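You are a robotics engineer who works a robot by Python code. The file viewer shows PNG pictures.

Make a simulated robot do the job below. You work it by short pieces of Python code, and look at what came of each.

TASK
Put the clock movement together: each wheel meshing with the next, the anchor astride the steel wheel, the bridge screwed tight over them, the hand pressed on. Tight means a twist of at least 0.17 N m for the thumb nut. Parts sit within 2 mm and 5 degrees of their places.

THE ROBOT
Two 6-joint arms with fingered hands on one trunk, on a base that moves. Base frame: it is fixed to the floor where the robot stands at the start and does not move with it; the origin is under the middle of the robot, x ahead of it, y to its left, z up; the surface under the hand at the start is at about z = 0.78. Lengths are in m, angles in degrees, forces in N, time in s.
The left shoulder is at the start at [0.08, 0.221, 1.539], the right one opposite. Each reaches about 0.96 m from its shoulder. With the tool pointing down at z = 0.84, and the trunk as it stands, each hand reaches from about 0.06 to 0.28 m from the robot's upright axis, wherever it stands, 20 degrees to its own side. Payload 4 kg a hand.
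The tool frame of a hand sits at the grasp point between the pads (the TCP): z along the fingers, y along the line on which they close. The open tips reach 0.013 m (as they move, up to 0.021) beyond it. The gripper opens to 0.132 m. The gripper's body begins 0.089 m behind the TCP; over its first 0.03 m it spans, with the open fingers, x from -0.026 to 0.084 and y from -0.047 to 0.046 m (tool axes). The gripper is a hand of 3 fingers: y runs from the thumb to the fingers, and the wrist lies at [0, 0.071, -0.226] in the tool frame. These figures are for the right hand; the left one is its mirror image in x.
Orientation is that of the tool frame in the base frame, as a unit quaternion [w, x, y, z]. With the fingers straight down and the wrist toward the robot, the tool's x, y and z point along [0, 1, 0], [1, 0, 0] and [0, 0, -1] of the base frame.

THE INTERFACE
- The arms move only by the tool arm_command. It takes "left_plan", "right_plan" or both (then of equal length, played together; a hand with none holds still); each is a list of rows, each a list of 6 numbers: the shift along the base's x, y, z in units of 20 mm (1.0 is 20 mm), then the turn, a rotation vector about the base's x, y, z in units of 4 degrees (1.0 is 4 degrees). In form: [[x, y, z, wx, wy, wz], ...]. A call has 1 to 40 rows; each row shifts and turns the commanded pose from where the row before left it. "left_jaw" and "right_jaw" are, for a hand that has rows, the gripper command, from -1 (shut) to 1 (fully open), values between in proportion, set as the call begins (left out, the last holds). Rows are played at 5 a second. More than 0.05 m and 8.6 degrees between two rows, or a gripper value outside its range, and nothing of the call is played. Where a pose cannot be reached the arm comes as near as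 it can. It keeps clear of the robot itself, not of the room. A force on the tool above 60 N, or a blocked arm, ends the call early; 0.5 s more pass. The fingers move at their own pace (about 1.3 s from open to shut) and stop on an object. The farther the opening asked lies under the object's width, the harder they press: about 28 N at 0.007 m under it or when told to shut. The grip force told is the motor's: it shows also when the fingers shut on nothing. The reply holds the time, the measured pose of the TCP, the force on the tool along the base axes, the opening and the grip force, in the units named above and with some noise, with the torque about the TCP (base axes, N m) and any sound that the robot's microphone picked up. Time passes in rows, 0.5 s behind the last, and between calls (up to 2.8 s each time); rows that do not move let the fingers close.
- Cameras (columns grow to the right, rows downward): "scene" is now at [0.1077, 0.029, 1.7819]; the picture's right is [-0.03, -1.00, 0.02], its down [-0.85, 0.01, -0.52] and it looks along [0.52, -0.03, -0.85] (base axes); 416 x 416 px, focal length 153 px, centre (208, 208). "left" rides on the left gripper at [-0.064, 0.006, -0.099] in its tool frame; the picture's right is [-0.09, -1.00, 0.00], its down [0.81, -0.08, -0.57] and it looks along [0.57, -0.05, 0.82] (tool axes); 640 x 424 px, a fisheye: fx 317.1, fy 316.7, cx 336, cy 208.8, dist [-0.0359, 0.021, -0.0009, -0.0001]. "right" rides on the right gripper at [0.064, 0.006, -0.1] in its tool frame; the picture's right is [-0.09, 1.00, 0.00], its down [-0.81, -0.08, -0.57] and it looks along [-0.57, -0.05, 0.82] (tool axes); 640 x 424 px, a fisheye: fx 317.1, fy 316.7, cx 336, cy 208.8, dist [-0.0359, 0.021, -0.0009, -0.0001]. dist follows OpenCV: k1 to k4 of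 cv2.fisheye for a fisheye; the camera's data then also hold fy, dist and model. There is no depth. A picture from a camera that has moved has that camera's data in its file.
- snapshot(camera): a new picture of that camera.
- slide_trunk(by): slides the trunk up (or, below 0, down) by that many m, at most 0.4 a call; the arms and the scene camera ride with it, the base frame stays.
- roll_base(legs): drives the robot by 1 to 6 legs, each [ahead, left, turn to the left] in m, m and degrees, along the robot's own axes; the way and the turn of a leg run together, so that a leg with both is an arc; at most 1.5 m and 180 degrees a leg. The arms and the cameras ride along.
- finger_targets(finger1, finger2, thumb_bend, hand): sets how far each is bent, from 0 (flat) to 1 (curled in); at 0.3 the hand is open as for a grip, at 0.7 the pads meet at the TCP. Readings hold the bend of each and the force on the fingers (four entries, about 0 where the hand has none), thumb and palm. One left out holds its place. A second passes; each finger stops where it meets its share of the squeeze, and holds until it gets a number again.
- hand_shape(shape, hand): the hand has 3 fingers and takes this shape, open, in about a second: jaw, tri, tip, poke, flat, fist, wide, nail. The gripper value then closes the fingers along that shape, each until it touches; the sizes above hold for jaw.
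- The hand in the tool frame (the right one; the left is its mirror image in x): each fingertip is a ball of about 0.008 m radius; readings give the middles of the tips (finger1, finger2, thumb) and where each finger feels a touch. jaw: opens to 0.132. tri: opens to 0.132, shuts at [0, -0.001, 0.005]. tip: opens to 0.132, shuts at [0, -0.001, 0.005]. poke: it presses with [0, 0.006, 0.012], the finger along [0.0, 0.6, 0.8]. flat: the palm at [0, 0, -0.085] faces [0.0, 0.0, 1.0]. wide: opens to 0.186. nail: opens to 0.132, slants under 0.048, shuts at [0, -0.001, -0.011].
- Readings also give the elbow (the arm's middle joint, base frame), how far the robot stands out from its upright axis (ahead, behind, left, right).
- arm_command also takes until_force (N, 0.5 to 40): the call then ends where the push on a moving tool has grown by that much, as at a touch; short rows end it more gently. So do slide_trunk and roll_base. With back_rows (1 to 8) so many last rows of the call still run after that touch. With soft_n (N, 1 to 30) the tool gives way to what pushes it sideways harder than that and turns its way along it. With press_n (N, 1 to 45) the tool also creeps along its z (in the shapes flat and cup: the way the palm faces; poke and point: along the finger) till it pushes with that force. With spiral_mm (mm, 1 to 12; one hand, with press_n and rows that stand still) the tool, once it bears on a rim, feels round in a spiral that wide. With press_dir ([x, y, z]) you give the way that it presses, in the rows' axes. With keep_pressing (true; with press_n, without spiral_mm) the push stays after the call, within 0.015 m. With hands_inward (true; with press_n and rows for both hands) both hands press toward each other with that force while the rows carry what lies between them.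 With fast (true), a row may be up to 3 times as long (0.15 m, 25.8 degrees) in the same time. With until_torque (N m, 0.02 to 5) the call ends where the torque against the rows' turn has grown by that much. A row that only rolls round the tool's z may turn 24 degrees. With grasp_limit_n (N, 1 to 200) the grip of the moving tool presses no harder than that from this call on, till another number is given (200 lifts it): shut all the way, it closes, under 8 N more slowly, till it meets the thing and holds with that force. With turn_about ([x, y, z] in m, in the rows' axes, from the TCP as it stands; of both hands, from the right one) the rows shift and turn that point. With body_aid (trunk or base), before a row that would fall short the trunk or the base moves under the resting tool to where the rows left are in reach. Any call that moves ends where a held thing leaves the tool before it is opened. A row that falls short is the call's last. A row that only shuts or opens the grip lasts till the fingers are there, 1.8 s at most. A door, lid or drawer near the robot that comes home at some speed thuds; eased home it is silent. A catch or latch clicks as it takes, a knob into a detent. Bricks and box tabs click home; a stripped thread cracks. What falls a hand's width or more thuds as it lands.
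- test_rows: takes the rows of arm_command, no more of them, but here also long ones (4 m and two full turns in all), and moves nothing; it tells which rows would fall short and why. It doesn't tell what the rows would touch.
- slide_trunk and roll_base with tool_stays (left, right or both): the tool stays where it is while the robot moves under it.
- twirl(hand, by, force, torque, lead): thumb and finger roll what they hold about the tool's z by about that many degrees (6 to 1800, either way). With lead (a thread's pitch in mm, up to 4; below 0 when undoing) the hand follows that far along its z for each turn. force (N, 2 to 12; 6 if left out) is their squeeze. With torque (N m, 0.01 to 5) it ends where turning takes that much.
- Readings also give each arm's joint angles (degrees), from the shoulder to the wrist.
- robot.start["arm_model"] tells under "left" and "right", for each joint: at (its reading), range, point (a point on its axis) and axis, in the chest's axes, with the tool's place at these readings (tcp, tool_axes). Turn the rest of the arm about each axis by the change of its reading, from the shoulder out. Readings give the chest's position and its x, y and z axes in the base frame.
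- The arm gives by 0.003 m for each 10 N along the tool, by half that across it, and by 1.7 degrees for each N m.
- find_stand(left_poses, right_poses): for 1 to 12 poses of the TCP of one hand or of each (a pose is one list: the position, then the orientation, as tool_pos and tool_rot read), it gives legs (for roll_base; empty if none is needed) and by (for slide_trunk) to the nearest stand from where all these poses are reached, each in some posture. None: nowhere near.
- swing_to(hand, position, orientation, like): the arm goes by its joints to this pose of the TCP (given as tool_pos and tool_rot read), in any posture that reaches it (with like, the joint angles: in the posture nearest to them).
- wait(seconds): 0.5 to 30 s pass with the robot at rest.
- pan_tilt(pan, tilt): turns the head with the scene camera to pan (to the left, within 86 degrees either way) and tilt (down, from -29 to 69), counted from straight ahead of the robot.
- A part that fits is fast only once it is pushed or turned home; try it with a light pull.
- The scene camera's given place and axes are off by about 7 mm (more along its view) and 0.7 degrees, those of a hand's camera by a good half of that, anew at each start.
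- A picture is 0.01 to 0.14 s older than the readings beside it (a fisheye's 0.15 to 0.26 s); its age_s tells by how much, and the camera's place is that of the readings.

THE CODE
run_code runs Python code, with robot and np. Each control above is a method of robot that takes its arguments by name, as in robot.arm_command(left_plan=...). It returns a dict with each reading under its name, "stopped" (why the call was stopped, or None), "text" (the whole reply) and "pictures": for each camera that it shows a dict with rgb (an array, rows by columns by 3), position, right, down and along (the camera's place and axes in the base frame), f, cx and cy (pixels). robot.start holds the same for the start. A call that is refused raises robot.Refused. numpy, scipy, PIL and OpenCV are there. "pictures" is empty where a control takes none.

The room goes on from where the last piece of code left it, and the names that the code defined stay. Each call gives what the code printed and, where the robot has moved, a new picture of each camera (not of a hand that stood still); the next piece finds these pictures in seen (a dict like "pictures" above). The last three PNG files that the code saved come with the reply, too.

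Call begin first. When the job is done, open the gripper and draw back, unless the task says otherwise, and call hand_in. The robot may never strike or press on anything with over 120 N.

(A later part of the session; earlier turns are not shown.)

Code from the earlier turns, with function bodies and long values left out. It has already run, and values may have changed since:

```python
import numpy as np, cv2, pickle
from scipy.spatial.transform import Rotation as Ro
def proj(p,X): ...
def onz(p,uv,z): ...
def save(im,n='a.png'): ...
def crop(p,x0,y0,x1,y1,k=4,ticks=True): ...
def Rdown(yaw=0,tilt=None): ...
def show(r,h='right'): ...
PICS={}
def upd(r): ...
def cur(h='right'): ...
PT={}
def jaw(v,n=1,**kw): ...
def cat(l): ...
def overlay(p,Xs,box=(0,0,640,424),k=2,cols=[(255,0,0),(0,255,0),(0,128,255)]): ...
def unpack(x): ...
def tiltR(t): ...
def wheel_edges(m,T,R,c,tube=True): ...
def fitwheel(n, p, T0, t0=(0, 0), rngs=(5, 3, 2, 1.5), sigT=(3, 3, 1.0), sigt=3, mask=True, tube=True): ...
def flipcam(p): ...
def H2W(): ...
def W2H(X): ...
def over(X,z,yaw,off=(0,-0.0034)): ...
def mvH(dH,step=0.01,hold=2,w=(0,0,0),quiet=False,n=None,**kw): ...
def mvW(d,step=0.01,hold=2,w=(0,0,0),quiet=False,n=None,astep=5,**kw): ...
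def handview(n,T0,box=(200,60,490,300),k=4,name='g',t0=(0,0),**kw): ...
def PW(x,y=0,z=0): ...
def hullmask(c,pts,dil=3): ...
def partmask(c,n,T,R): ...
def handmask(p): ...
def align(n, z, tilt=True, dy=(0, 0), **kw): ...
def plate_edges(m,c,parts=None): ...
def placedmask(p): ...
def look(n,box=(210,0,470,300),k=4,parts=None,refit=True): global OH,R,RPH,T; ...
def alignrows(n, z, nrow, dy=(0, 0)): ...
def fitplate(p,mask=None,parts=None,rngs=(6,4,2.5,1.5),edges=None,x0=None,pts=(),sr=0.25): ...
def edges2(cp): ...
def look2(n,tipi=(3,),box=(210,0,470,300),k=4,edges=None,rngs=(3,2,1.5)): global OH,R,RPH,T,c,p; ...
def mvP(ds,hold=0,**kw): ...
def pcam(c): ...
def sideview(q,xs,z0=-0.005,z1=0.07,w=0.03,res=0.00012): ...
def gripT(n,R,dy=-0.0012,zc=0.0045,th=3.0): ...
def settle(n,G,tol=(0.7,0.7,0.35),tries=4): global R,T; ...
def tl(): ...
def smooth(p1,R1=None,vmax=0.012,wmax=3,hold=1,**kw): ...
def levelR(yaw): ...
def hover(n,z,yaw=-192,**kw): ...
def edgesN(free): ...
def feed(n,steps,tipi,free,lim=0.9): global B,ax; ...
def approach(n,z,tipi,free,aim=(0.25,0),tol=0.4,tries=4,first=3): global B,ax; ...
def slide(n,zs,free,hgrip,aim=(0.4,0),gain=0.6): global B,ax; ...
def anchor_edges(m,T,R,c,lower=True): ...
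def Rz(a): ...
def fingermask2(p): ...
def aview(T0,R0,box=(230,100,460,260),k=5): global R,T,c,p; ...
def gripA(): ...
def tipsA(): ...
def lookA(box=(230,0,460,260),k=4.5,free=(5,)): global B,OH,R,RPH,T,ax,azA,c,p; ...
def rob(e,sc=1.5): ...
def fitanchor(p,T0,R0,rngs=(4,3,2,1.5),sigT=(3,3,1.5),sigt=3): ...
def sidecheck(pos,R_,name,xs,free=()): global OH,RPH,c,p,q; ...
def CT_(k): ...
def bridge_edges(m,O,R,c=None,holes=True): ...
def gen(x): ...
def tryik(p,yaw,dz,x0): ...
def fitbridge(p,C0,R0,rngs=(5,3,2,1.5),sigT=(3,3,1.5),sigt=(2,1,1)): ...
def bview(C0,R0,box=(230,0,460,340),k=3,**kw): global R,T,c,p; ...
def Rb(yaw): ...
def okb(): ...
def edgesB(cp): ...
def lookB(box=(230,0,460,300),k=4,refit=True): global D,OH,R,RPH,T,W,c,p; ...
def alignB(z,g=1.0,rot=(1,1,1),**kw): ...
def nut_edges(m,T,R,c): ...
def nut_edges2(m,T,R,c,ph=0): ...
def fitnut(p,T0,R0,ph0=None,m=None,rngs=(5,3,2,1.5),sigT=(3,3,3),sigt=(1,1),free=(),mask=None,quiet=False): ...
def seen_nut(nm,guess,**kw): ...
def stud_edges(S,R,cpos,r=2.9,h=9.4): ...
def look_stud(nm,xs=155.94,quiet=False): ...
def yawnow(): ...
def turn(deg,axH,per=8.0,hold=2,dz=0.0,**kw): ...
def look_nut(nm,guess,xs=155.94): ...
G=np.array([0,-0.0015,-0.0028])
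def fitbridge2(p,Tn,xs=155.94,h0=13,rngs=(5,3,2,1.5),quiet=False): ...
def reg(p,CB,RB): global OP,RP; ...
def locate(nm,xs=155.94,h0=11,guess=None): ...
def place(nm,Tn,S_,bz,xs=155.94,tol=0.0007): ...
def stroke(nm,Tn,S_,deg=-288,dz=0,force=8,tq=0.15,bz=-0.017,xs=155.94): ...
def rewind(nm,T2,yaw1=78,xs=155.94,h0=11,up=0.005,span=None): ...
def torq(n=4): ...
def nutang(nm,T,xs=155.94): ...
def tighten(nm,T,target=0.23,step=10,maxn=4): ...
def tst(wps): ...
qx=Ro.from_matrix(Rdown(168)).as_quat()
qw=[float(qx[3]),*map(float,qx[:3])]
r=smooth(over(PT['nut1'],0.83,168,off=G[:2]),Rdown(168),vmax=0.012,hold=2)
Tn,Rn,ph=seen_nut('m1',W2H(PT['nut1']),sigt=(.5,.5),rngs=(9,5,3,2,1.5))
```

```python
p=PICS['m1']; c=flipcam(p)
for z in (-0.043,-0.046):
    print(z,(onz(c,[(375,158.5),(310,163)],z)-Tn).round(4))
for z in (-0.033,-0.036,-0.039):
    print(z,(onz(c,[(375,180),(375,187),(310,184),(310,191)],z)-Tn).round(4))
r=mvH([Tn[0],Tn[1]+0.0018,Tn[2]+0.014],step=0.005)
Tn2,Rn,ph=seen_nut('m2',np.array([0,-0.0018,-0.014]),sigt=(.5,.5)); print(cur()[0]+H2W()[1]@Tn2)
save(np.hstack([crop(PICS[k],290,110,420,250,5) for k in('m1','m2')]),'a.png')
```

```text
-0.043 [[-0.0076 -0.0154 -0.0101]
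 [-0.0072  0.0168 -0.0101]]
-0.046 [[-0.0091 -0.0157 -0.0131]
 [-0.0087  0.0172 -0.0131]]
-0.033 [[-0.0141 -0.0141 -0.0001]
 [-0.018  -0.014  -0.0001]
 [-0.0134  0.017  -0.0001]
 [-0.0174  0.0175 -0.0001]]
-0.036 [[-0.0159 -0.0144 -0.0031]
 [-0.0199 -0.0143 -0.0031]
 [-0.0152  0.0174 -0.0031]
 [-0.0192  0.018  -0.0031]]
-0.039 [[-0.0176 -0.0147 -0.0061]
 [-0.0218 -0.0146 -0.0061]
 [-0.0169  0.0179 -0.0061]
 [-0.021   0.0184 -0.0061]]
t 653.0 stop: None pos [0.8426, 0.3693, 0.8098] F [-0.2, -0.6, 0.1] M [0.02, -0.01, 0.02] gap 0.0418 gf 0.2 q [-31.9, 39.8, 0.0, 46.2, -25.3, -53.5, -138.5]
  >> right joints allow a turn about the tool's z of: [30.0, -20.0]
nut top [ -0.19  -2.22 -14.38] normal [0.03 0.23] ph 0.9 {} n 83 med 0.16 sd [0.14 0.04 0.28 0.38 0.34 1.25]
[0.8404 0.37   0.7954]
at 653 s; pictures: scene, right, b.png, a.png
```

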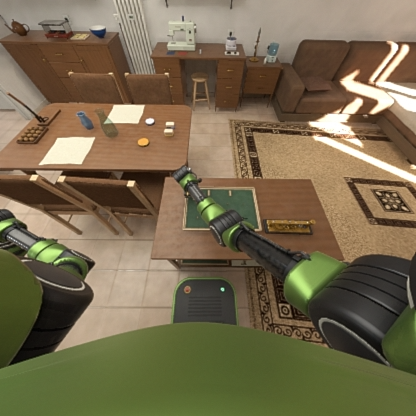

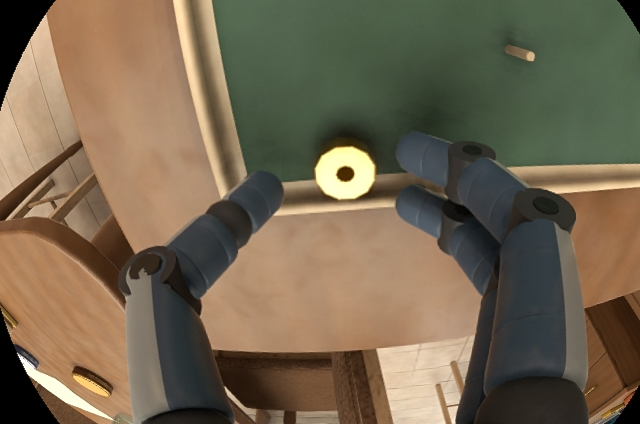

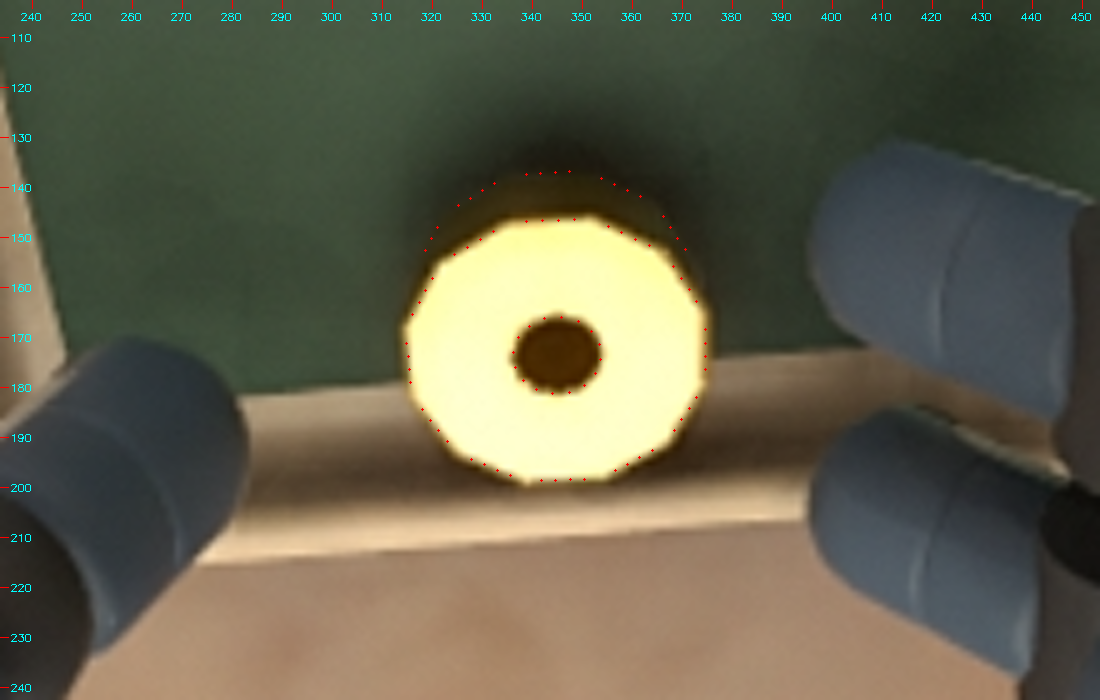

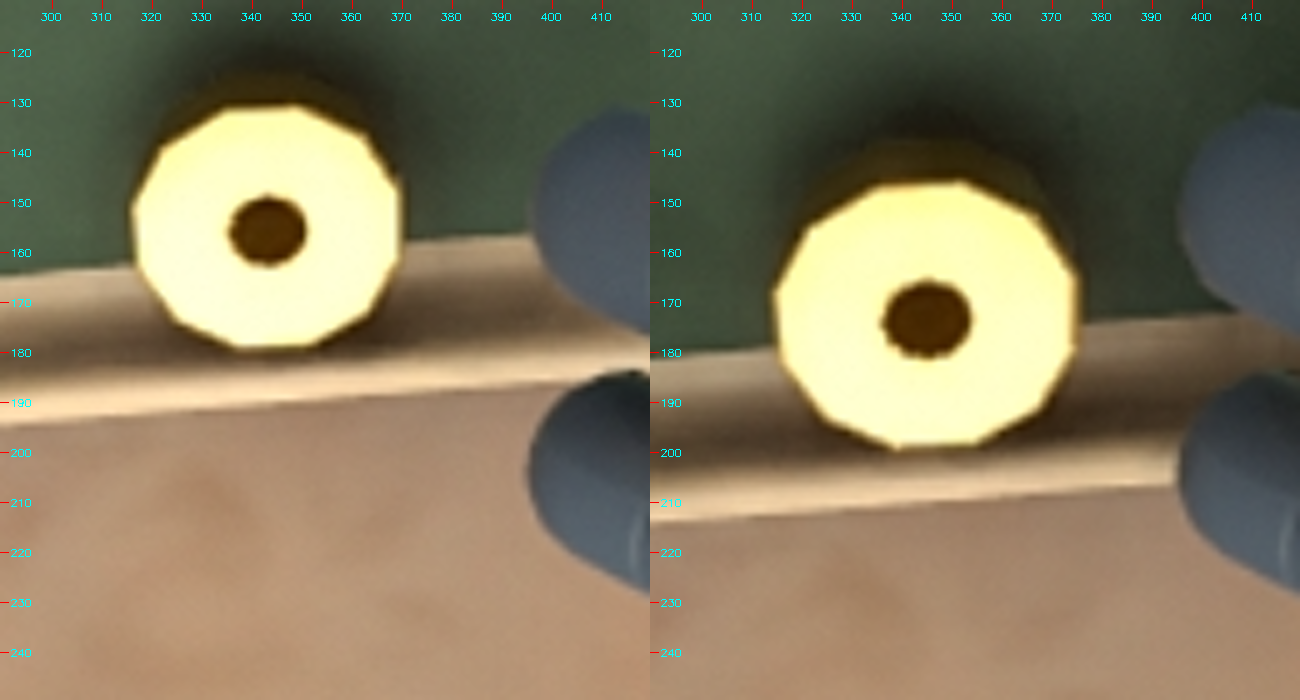

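```python
r=upd(robot.slide_trunk(by=0.025,tool_stays='right')); show(r)
r=turn(17,Tn2,per=4,hold=1); assert not r['stopped']
r=jaw(-0.56,3)
Tn2,Rn,ph=seen_nut('m3',Tn2,sigt=(.5,.5))
r=mvH([Tn2[0],Tn2[1]+0.0018,Tn2[2]+0.008],step=0.003)
Tn3,Rn,ph=seen_nut('m4',np.array([0,-0.0018,-0.008]),sigt=(.5,.5)); print(r['right_fingertips'])
```

```text
t 654.0 stop: None pos [0.8405, 0.3698, 0.8106] F [-1.0, -0.1, 0.2] M [0.0, 0.0, -0.01] gap 0.0418 gf 0.1 q [-31.9, 41.4, 0.0, 39.3, -27.3, -48.7, -135.4]
t 656.0 stop: None pos [0.8418, 0.3705, 0.8112] F [0.8, 0.0, -0.5] M [0.02, 0.01, 0.01] gap 0.0418 gf 0.1 q [-30.2, 38.8, 0.0, 44.1, -12.7, -44.3, -160.2]
  >> right joints allow a turn about the tool's z of: [40.0, 0.0]
  yaw -175.2 ff [0.0, 0.0, 0.0, 0.0, 0.0, 0.1] meanF None
nut top [ -0.07  -2.   -14.52] normal [0.04 0.33] ph 1.5 {} n 80 med 0.17 sd [0.15 0.04 0.29 0.4  0.34 1.29]
t 658.2 stop: None pos [0.8413, 0.3722, 0.8047] F [-0.9, -0.5, 0.0] M [0.0, 0.01, 0.02] gap 0.0296 gf 0.1 q [-30.2, 39.3, 0.0, 42.3, -13.1, -42.9, -159.7]
  >> right joints allow a turn about the tool's z of: [40.0, 0.0]
nut top [ 0.28 -1.56 -8.38] normal [0.09 0.36] ph 1.1 {} n 80 med 0.17 sd [0.14 0.04 0.27 0.39 0.34 1.22]
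[[0.0117, 0.023, 0.006], [-0.0122, 0.0223, 0.0051], [0.0002, -0.0234, 0.0042]]
at 658 s; pictures: scene, right, left, b.png
```

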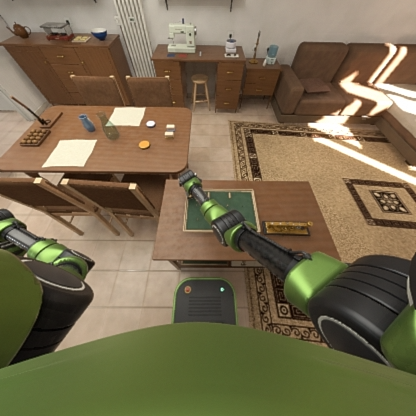

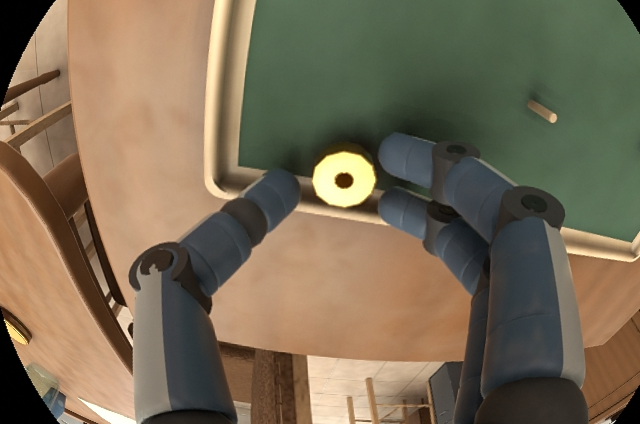

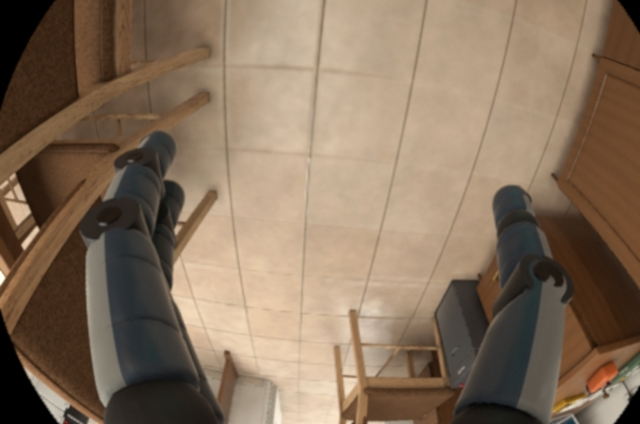

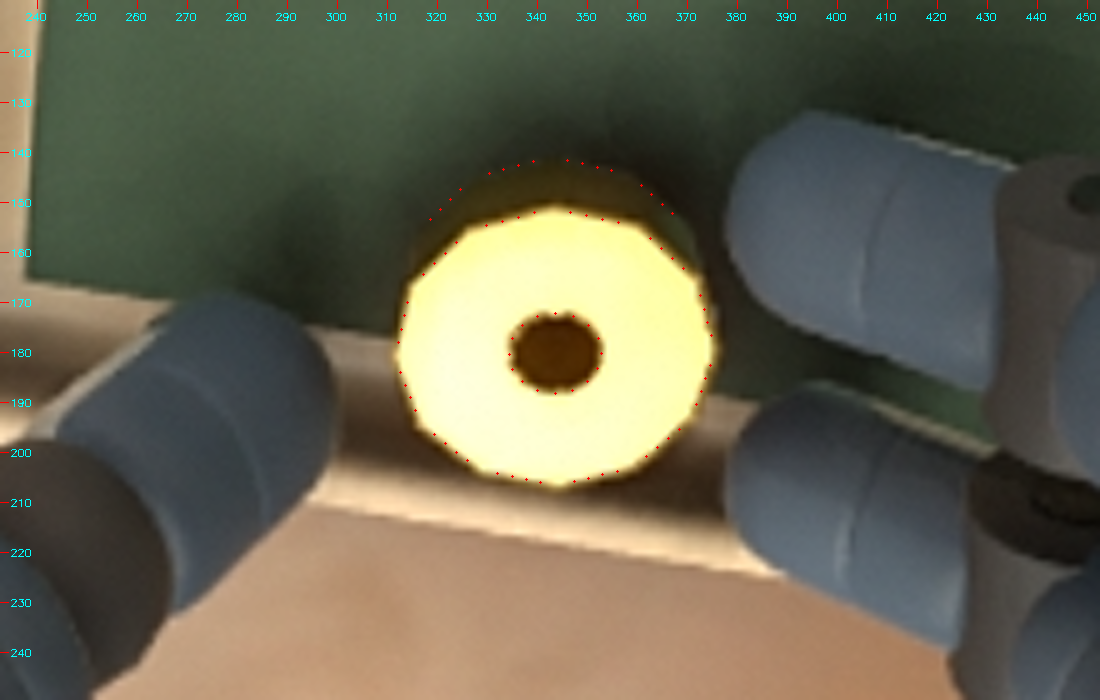

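```python
r=mvW([0,0,-0.0075],step=0.0008,hold=0,until_force=2.0); print(r['right_finger forces'],r.get('right_touch'))
r=upd(robot.wait(seconds=0.6)); print(r['right_mean force'],r['right_tool_pos'],r['right_finger forces'],r.get('right_touch'))
Tn3,Rn,ph=seen_nut('m5',np.array([0,-0.0018,-0.003]),sigt=(.5,.5))
```

```text
t 659.6 stop: stopped in row 5 (right hand): the force on the tool changed by as much as was asked; the commanded pose now lies on the row's line, as far along as the tool got pos [0.842, 0.3713, 0.8027] F [-1.7, -0.9, -0.3] M [-0.01, 0.03, 0.01] gap 0.0295 gf 0.0 q [-30.2, 39.3, 0.0, 42.0, -13.2, -42.7, -159.6]
  >> right joints allow a turn about the tool's z of: [40.0, 0.0]
  >> stopped in row 5 (right hand): the force on the tool changed by as much as was asked; the commanded pose now lies on the row's line, as far along as the tool got
[0.1, 0.1, 0.0, 0.1, 0.8, 0.0] [None, None, [-0.0069, -0.0259, 0.0094]]
[-0.35, -0.71, -0.14] [0.8421, 0.3714, 0.803] [0.0, 0.0, 0.0, 0.0, 0.7, 0.0] [None, None, [-0.0073, -0.026, 0.0087]]
nut top [-0.23 -1.69 -6.77] normal [0.04 0.52] ph 1.3 {} n 80 med 0.18 sd [0.15 0.04 0.27 0.39 0.33 1.22]
at 660 s; pictures: scene, b.png
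```

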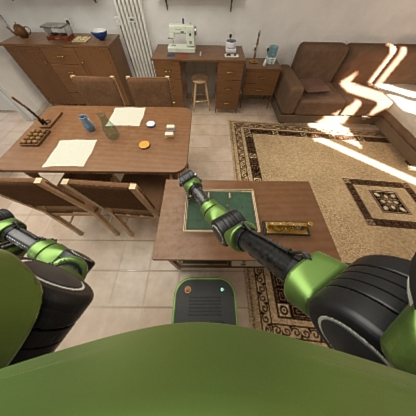

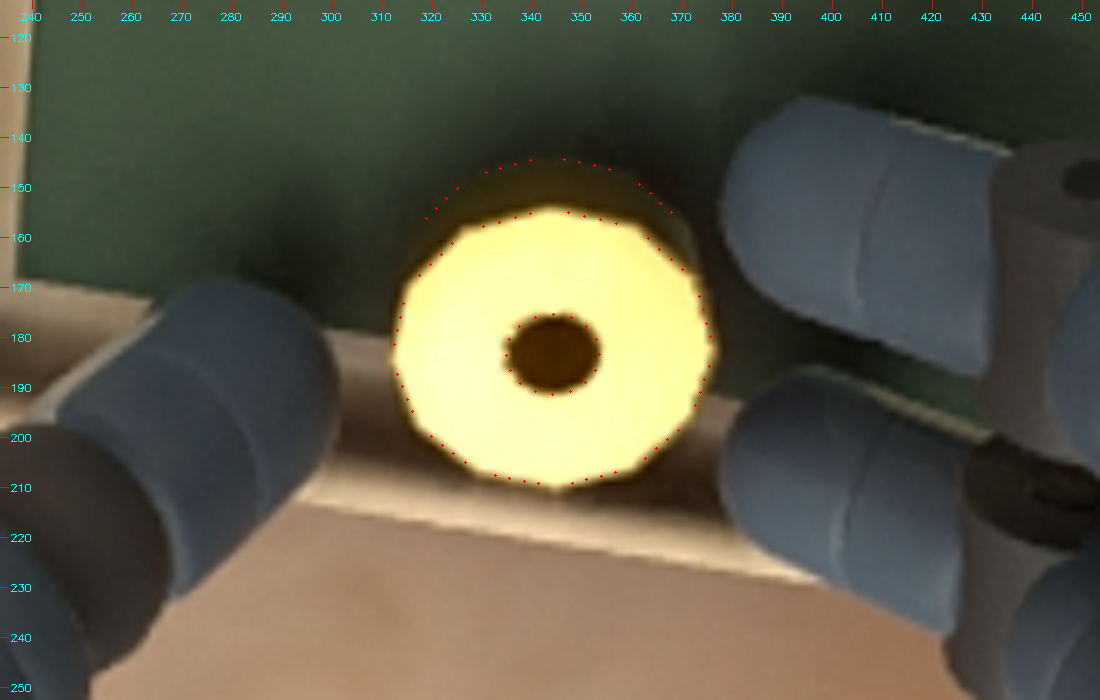

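```python
r=mvH([0.0018,-0.0005,0],n=1,hold=1)
r=mvW([0,0,-0.0048],step=0.0008,hold=0,until_force=2.5); print(r['right_finger forces'],r.get('right_touch'))
r=upd(robot.wait(seconds=0.6)); print(r['right_mean force'],r['right_tool_pos'],r['right_finger forces'],r.get('right_touch'))
Tn3,Rn,ph=seen_nut('m6',np.array([-0.002,-0.0012,-0.003]),sigt=(.5,.5))
```

```text
t 660.8 stop: None pos [0.8409, 0.3682, 0.8019] F [0.6, 0.5, 0.0] M [0.0, -0.01, 0.02] gap 0.0303 gf 0.0 q [-30.0, 39.1, 0.0, 42.4, -12.9, -42.8, -160.0]
  >> right joints allow a turn about the tool's z of: [40.0, 0.0]
t 662.5 stop: None pos [0.8413, 0.3698, 0.7999] F [0.0, -0.6, 2.4] M [0.0, -0.05, 0.02] gap 0.0297 gf 0.1 q [-30.0, 39.4, 0.0, 41.1, -13.2, -41.8, -159.6]
  >> right joints allow a turn about the tool's z of: [30.0, 0.0]
[0.0, 0.0, 0.0, 0.0, 1.6, 0.0] [None, None, [-0.0008, -0.0254, 0.0138]]
[0.51, -0.63, 2.13] [0.841, 0.3699, 0.7999] [0.1, 0.1, 0.1, 0.1, 2.8, 0.0] [None, None, [-0.0011, -0.0248, 0.0137]]
nut top [-1.63 -1.33 -2.86] normal [0.38 0.54] ph 1.4 {} n 80 med 0.17 sd [0.14 0.04 0.25 0.38 0.32 1.17]
at 663 s; pictures: scene, right, b.png
```

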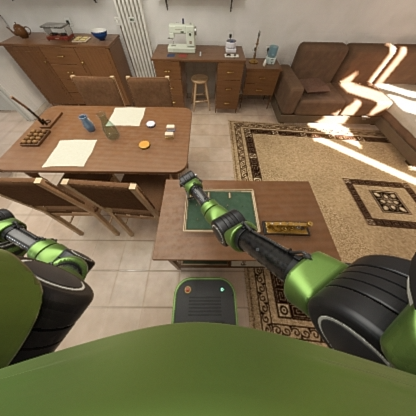

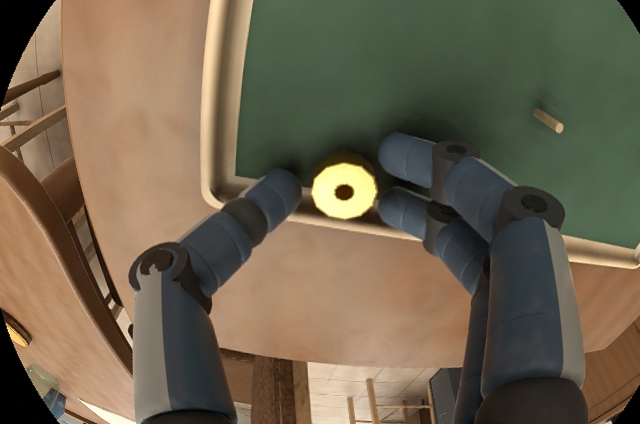

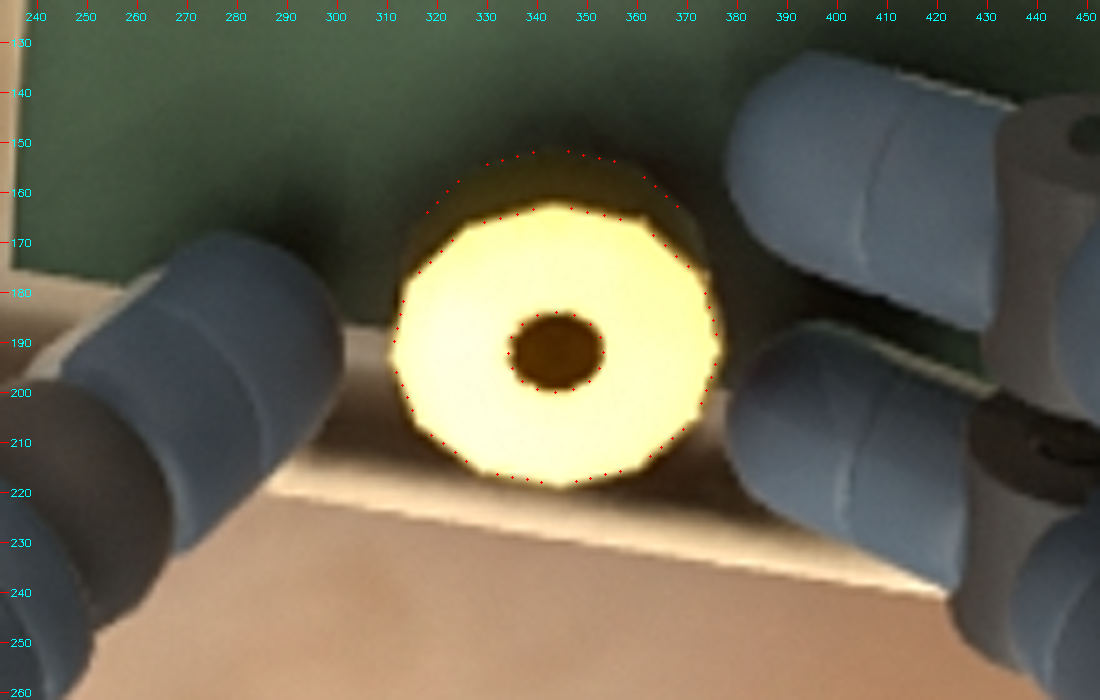

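```python
r=mvW([0,0,0.0007],n=1,hold=2); print(r['right_finger forces'],r.get('right_touch'))
r=jaw(-1,8,grasp_limit_n=6); show(r); print(r['right_finger forces'],r['right_fingertips'],r['right_mean force'],r.get('right_touch'))
Tn,Rn,ph=seen_nut('m7',Tn3,sigt=(2,2))
if all(t is not None for t in r['right_touch']):
    r=mvW([0,0,0.015],step=0.0025); print(r['right_finger forces'],r['right_fingertips'],r['right_mean force'],r.get('right_touch'))
    Tn,Rn,ph=seen_nut('m8',Tn,sigt=(3,3))
```

```text
t 663.7 stop: None pos [0.8412, 0.3699, 0.7999] F [0.5, -0.2, 1.3] M [0.02, -0.03, -0.02] gap 0.0298 gf 0.0 q [-30.1, 39.4, 0.0, 41.1, -13.2, -41.9, -159.6]
  >> right joints allow a turn about the tool's z of: [30.0, 0.0]
[0.0, 0.1, 0.0, 0.0, 1.5, 0.1] [None, None, [-0.0005, -0.0246, 0.0136]]
t 666.3 stop: None pos [0.8411, 0.37, 0.7999] F [0.4, 0.1, 1.5] M [0.04, 0.01, 0.05] gap 0.0169 gf 6.3 q [-30.1, 39.5, 0.0, 41.0, -13.1, -41.9, -159.6]
  >> right joints allow a turn about the tool's z of: [30.0, 0.0]
[1.8, 3.2, 0.1, 0.1, 4.8, 0.0] [[0.012, 0.0179, 0.0051], [-0.0115, 0.0171, 0.0051], [0.0001, -0.016, 0.0036]] [0.13, -0.15, 0.85] [[0.0073, 0.0119, 0.0051], [-0.0084, 0.0119, 0.0057], [-0.0001, -0.0092, 0.0043]]
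nut top [-1.33 -2.66 -2.9 ] normal [-0.07 -0.11] ph 29.9 {} n 54 med 0.14 sd [0.2  0.06 0.36 0.79 0.44 1.55]
t 668.0 stop: None pos [0.8405, 0.3689, 0.814] F [-0.1, -0.3, -0.9] M [0.01, 0.02, -0.02] gap 0.0171 gf 6.4 q [-30.1, 38.2, 0.0, 45.9, -12.4, -45.4, -160.7]
  >> right joints allow a turn about the tool's z of: [40.0, 0.0]
[1.8, 2.9, 0.0, 0.1, 4.8, 0.0] [[0.0122, 0.0159, 0.0056], [-0.0115, 0.0171, 0.0051], [0.0001, -0.016, 0.0036]] [-0.53, 0.13, -0.35] [[0.0066, 0.0119, 0.0054], [-0.0072, 0.012, 0.005], [-0.0002, -0.0092, 0.0034]]
nut top [-1.38 -2.62 -2.96] normal [ 0.14 -0.42] ph 0.2 {} n 52 med 0.14 sd [0.22 0.06 0.38 0.86 0.46 1.66]
at 668 s; pictures: scene, right, b.png
```

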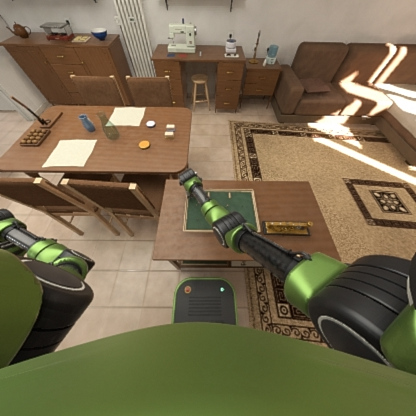

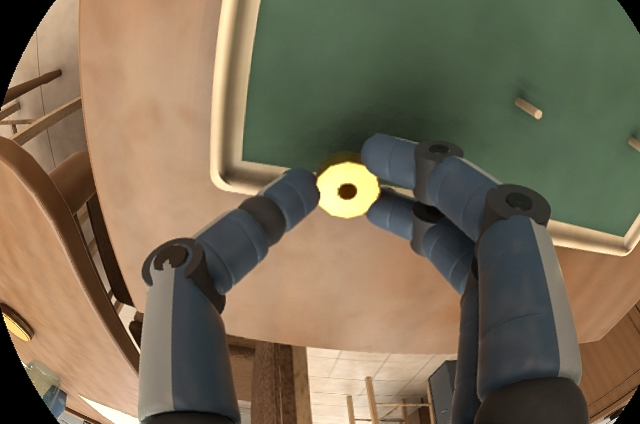

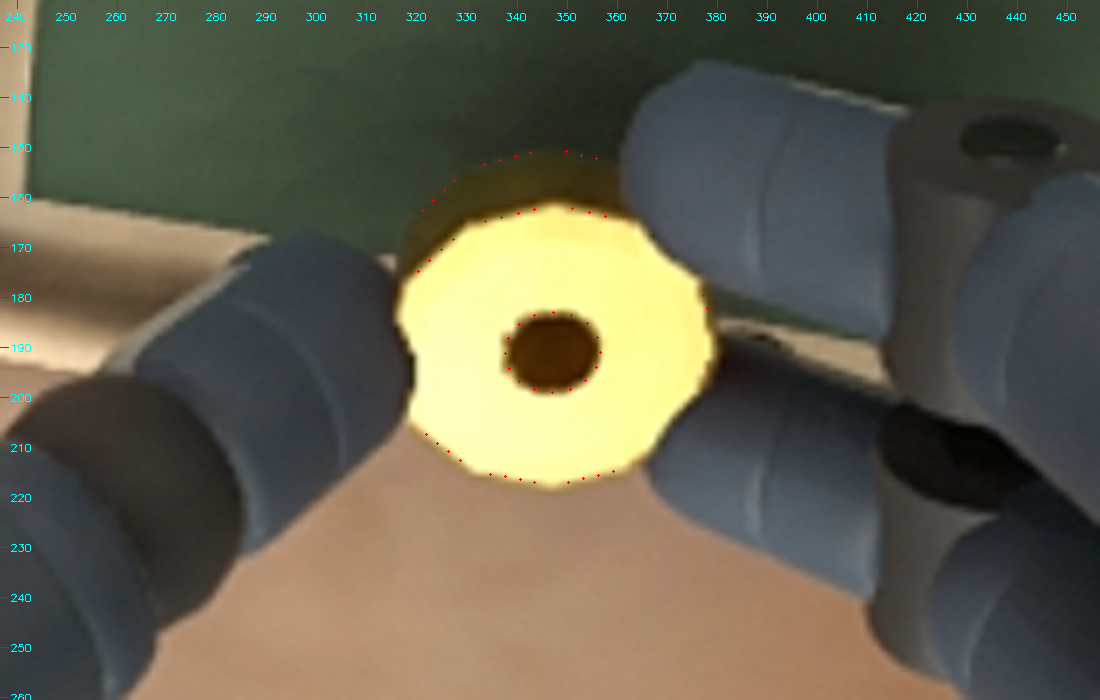

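```python
tp,_=cur()
r=smooth([tp[0]-0.01,tp[1]-0.015,0.88],Rdown(165),vmax=0.008,hold=0)
r=smooth([0.64,0.12,0.905],Rdown(125),vmax=0.014,hold=1); print(r['right_finger forces'],r['trunk travel left (down, up)'])
r=upd(robot.slide_trunk(by=float(r['trunk travel left (down, up)'][1]-0.003),tool_stays='right')); show(r); print(r['trunk travel left (down, up)'],r['right_finger forces'])
Tn,Rn,ph=seen_nut('m9',Tn,sigt=(3,3))
```

```text
t 670.9 stop: None pos [0.83, 0.3536, 0.8797] F [-0.6, 0.3, 0.2] M [0.0, 0.0, 0.01] gap 0.0162 gf 6.1 q [-31.1, 35.6, 0.0, 61.5, -23.5, -64.1, -141.9]
  >> right joints allow a turn about the tool's z of: [60.0, -20.0]
t 677.5 stop: None pos [0.6407, 0.1204, 0.9054] F [-0.3, 0.4, -0.4] M [-0.01, -0.02, 0.0] gap 0.0163 gf 6.0 q [-12.4, 5.5, 0.0, 110.4, -32.5, -90.3, -131.7]
  >> right joints allow a turn about the tool's z of: [40.0, -40.0]
[2.1, 2.9, 0.1, 0.0, 4.7, 0.1] [-0.638, 0.202]
t 681.0 stop: None pos [0.6417, 0.1207, 0.9043] F [-1.0, -0.7, -0.7] M [-0.03, 0.01, 0.06] gap 0.0163 gf 5.6 q [-12.4, 4.1, 0.0, 78.3, -37.2, -62.5, -112.3]
[-0.837, 0.003] [2.2, 2.9, 0.0, 0.0, 4.7, 0.1]
nut top [-1.79 -2.54 -3.61] normal [-0.65 -0.66] ph 29.9 {} n 52 med 0.14 sd [0.21 0.05 0.38 0.89 0.46 1.68]
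at 681 s; pictures: scene, right, left, b.png
```

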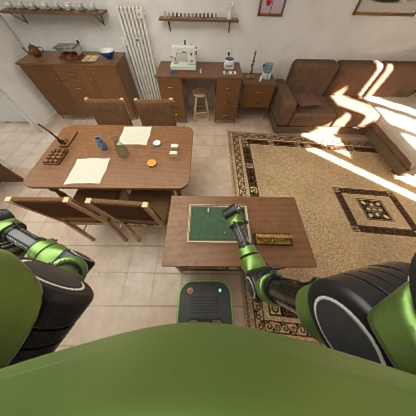

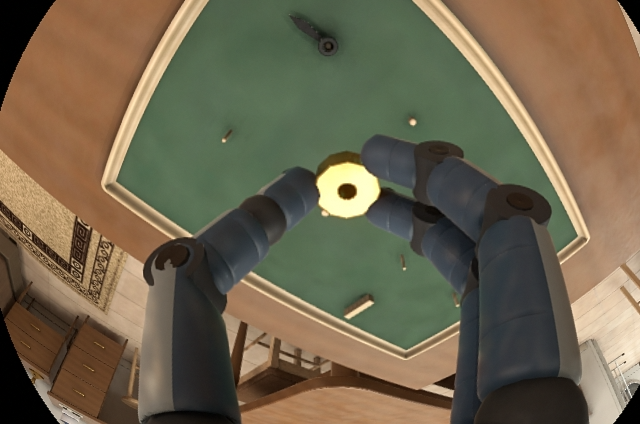

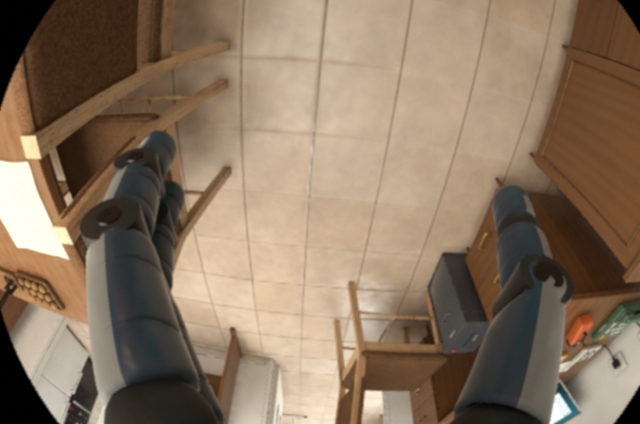

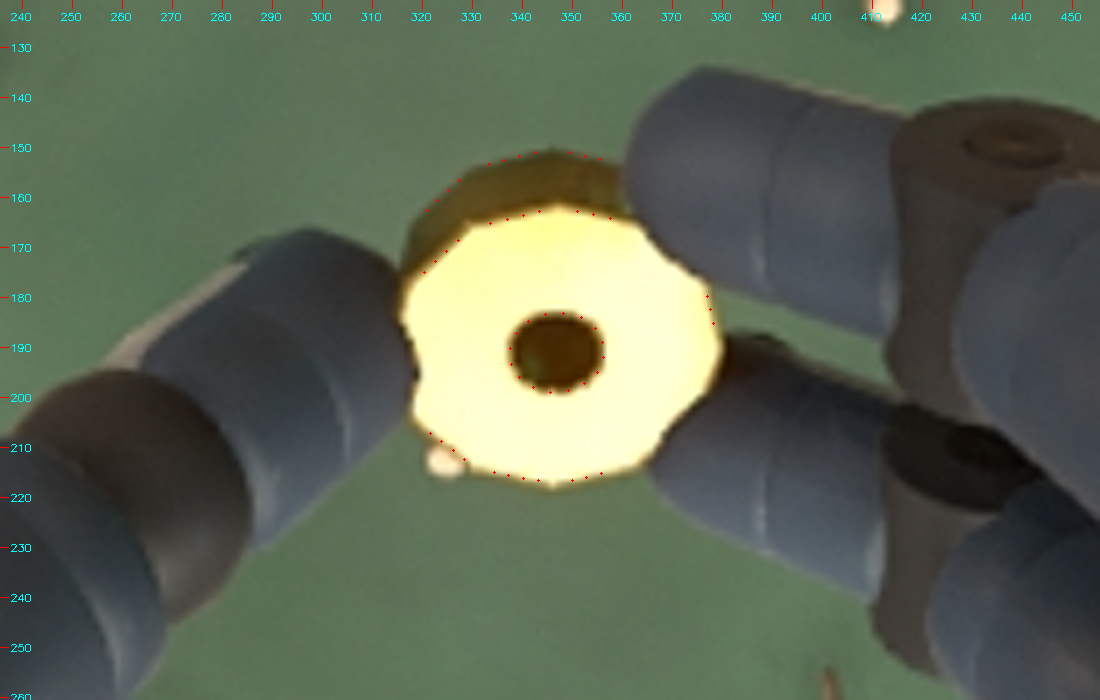

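```python
XL=-44.76
r=smooth(over(PW(XL,0,0),0.905,78,off=Tn[:2]),Rdown(78),vmax=0.012,hold=2); print(r['right_finger forces'])
Tn,Rn,ph=seen_nut('m10',Tn,sigt=(3,3))
p,c,CB,RB,Sg,pts=look_stud('m10',XL)
X,Tt=stud_edges(Sg,RB,c['position'])
uv=proj(c,Sg)[0]; print(uv); b=(int(uv[0]-30),int(uv[1]-25),int(uv[0]+30),int(uv[1]+15))
save(np.vstack([crop(p,*b,12),overlay(c,[pts,X],b,12)]),'a.png')
tp,tR=cur()
for z in (0.866,0.872):
    rows=[[0,0,(z-tp[2])/0.02,0,0,(120-78)/4]]+[[0,0,0,0,0,-10/4]]*33
    print(z,robot.test_rows(right_plan=rows)['text'].split('\n')[0])
```

```text
t 686.1 stop: None pos [0.5312, -0.0451, 0.9054] F [0.0, 0.2, -0.7] M [-0.01, 0.02, -0.04] gap 0.0163 gf 5.6 q [11.9, 0.2, 0.0, 82.9, -40.0, -77.0, -94.4]
  >> right joints allow a turn about the tool's z of: [80.0, -60.0]
[2.4, 2.9, 0.0, 0.1, 4.7, 0.0]
nut top [-1.68 -2.53 -3.74] normal [-0.13  1.88] ph 13.0 {} n 50 med 0.21 sd [0.24 0.06 0.43 0.95 0.52 1.83]
bridge top centre [  0.75  98.57 -56.3 ] normal [-0.34  1.18] az 89.06 n 220 med 0.28 sd [0.1  0.11 0.25 0.15 0.51 0.07]
stud tip [ -0.96  -1.66 -44.84]
[342.136  145.2753]
0.866 every row is in reach
0.872 every row is in reach
at 686 s; pictures: scene, right, b.png, a.png
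```

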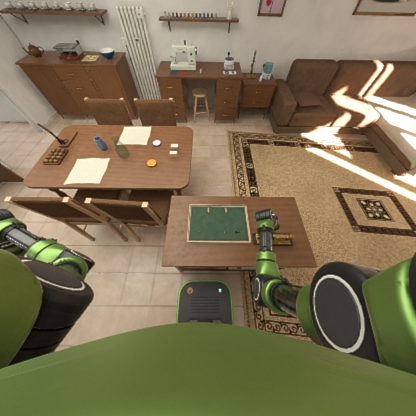

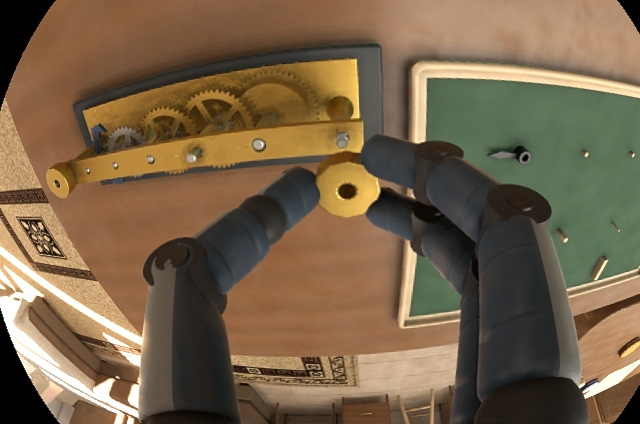

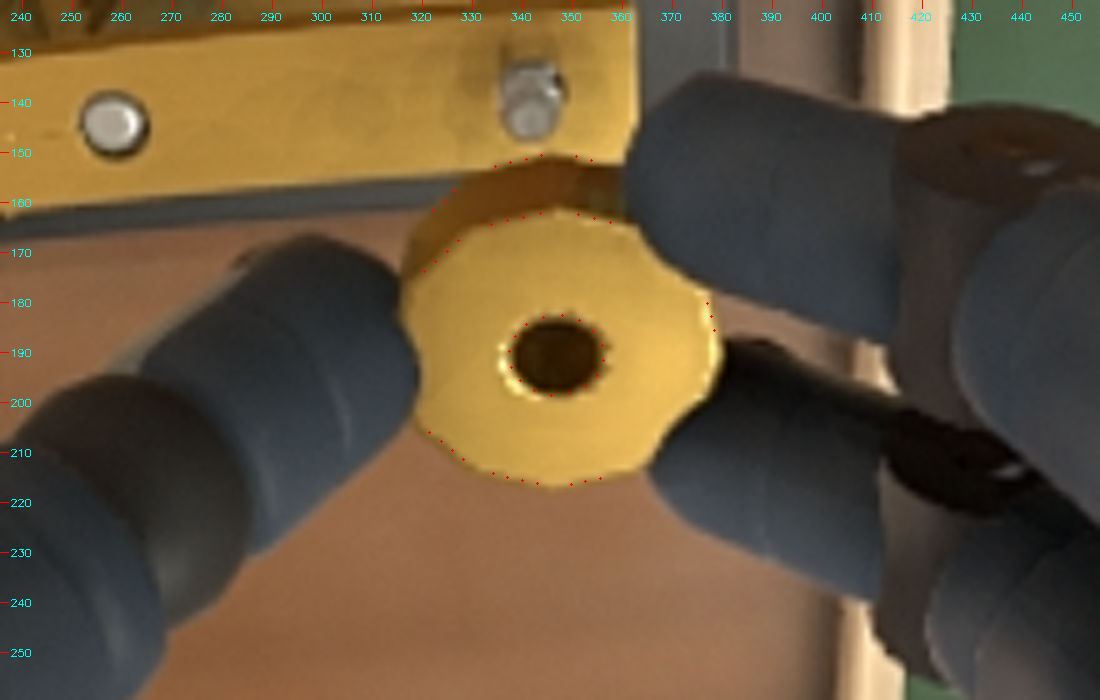

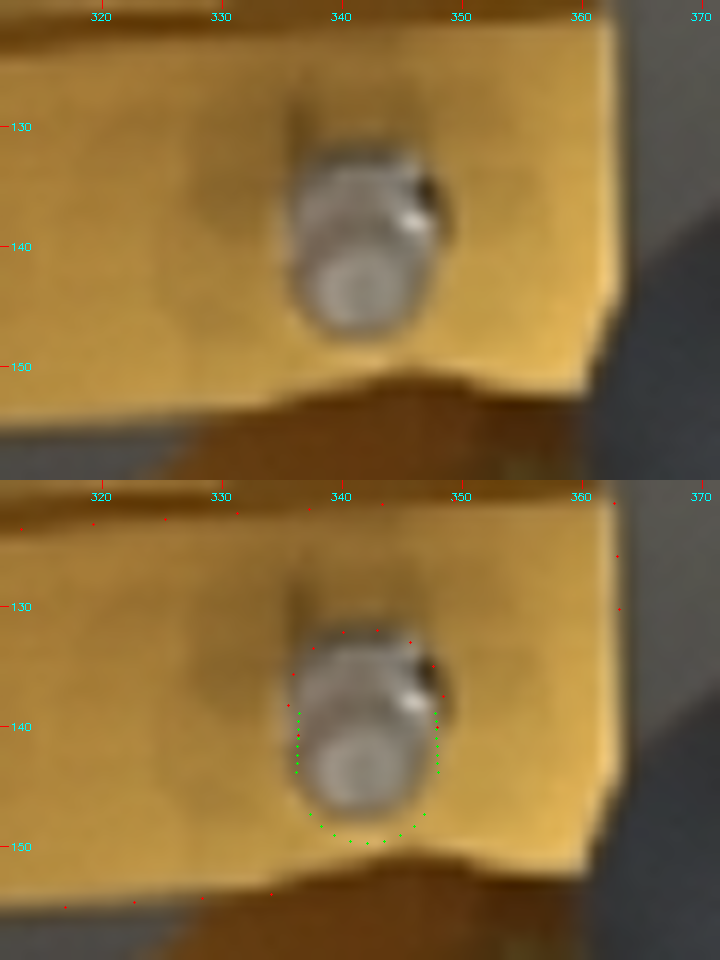

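```python
St=onz(c,[(341.6,143.7)],Sg[2])[0]; dSL=RB.T@(St-Sg)*np.array([1,0.6,0]); print(dSL*1000)
Tn_=np.array([-0.0015,-0.00255,-0.0036]); NB=Tn_-[0,0,0.013]
S=Sg+RB@dSL
r=smooth(cur()[0]+H2W()[1]@(S-NB+[0,0,0.003]),vmax=0.005,hold=2)
p,c,CB,RB,Sg,pts=look_stud('m11',XL); S=Sg+RB@dSL; print('stud - nut bottom',(S-NB)*1000)
Tn,Rn,phn=seen_nut('m11',Tn,sigt=(3,3))
save(overlay(c,[pts],(20,60,400,240),3),'a.png')
```

```text
[ 0.2025 -0.518  -0.    ]
t 688.2 stop: None pos [0.5296, -0.0452, 0.8804] F [-0.2, 0.7, -1.3] M [0.01, 0.02, 0.03] gap 0.0165 gf 6.2 q [12.1, 1.2, 0.0, 77.5, -40.8, -73.5, -91.6]
  >> right joints allow a turn about the tool's z of: [280.0, -60.0]
bridge top centre [ -0.36  97.14 -31.14] normal [0.18 0.75] az 88.91 n 195 med 0.21 sd [0.16 0.21 0.33 0.16 0.49 0.08]
stud tip [ -2.24  -3.17 -20.42]
stud - nut bottom [-0.2212 -0.4321 -3.8251]
nut top [-1.28 -3.89 -3.35] normal [ 1.35 -5.08] ph 13.5 {} n 53 med 0.22 sd [0.21 0.06 0.38 0.89 0.51 1.69]
at 688 s; pictures: scene, right, b.png, a.png
```

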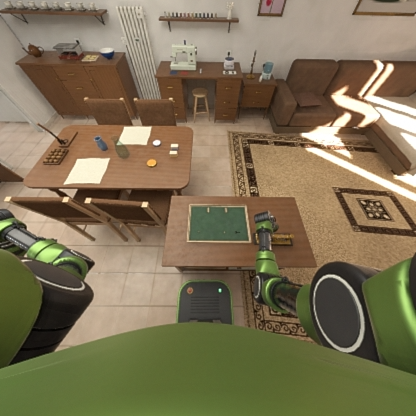

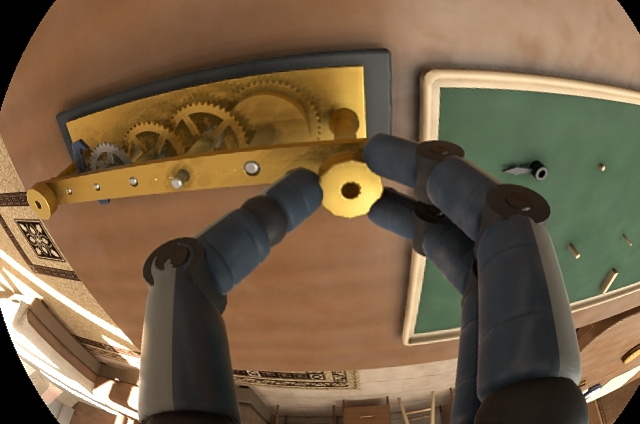

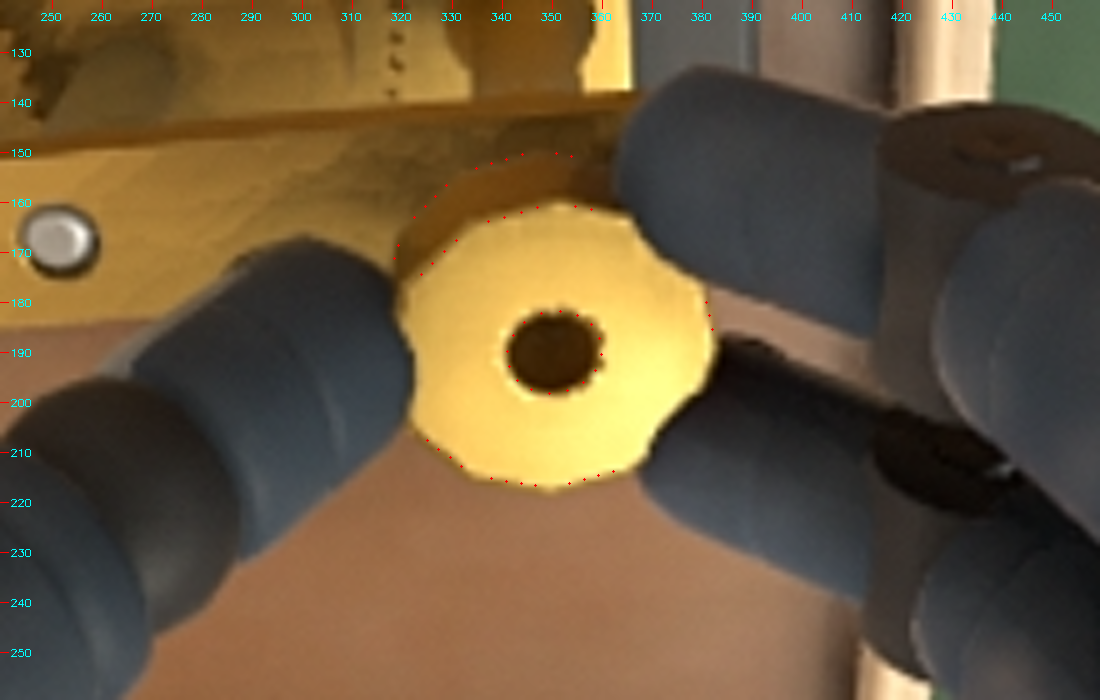

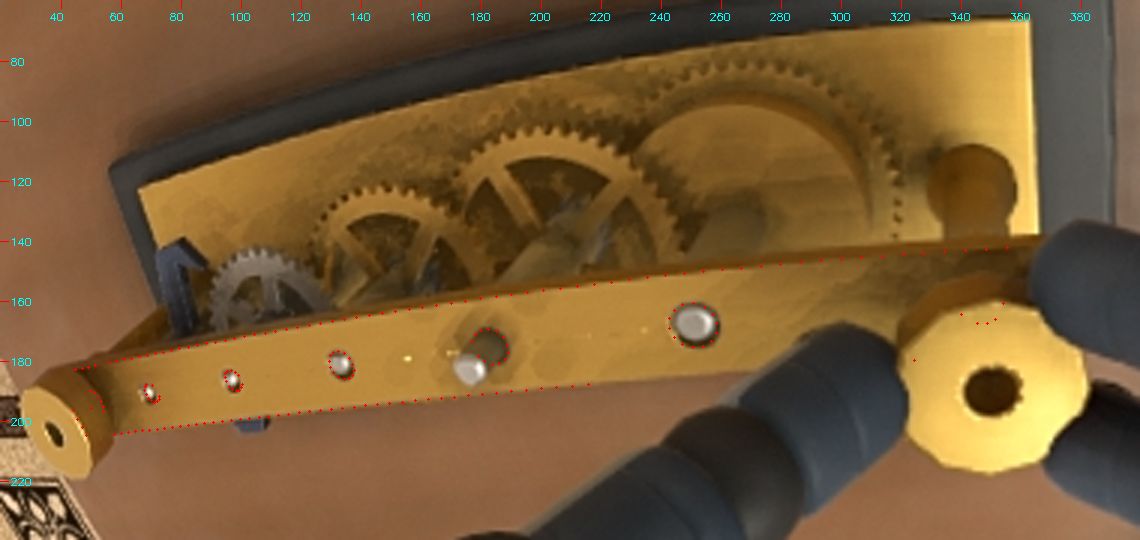

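```python
for i in range(2):
    r=upd(robot.wait(seconds=1.0)); print(r['right_mean force'],r['right_finger forces'],r['right_fingertips'],r.get('right_touch'))
    Tn,Rn,phn=seen_nut('m12',Tn,sigt=(5,5))
bx=(300,135,400,230)
save(np.hstack([crop(PICS[k],*bx,5) for k in('m10','m11','m12')]),'a.png')
```

```text
[0.01, 0.1, -0.57] [2.8, 3.2, 0.1, 0.0, 5.4, 0.0] [[0.0125, 0.0175, 0.0051], [-0.0119, 0.0169, 0.0049], [-0.0002, -0.0149, 0.0041]] [[0.0066, 0.0123, 0.005], [-0.0077, 0.0121, 0.0055], [0.0002, -0.0075, 0.0032]]
nut top [-1.23 -3.33 -2.94] normal [ 0.53 -1.26] ph 15.6 {} n 53 med 0.2 sd [0.22 0.06 0.39 0.94 0.51 1.67]
[0.33, 0.21, -0.21] [2.8, 3.1, 0.0, 0.0, 5.4, 0.0] [[0.0125, 0.0175, 0.0051], [-0.0119, 0.0169, 0.0049], [-0.0002, -0.0149, 0.0041]] [[0.0064, 0.0115, 0.0053], [-0.0075, 0.0123, 0.005], [-0.0002, -0.008, 0.0046]]
nut top [-1.13 -3.33 -2.77] normal [ 0.3  -1.16] ph 15.7 {} n 54 med 0.19 sd [0.22 0.05 0.39 0.92 0.51 1.67]
at 690 s; pictures: scene, b.png, a.png
```

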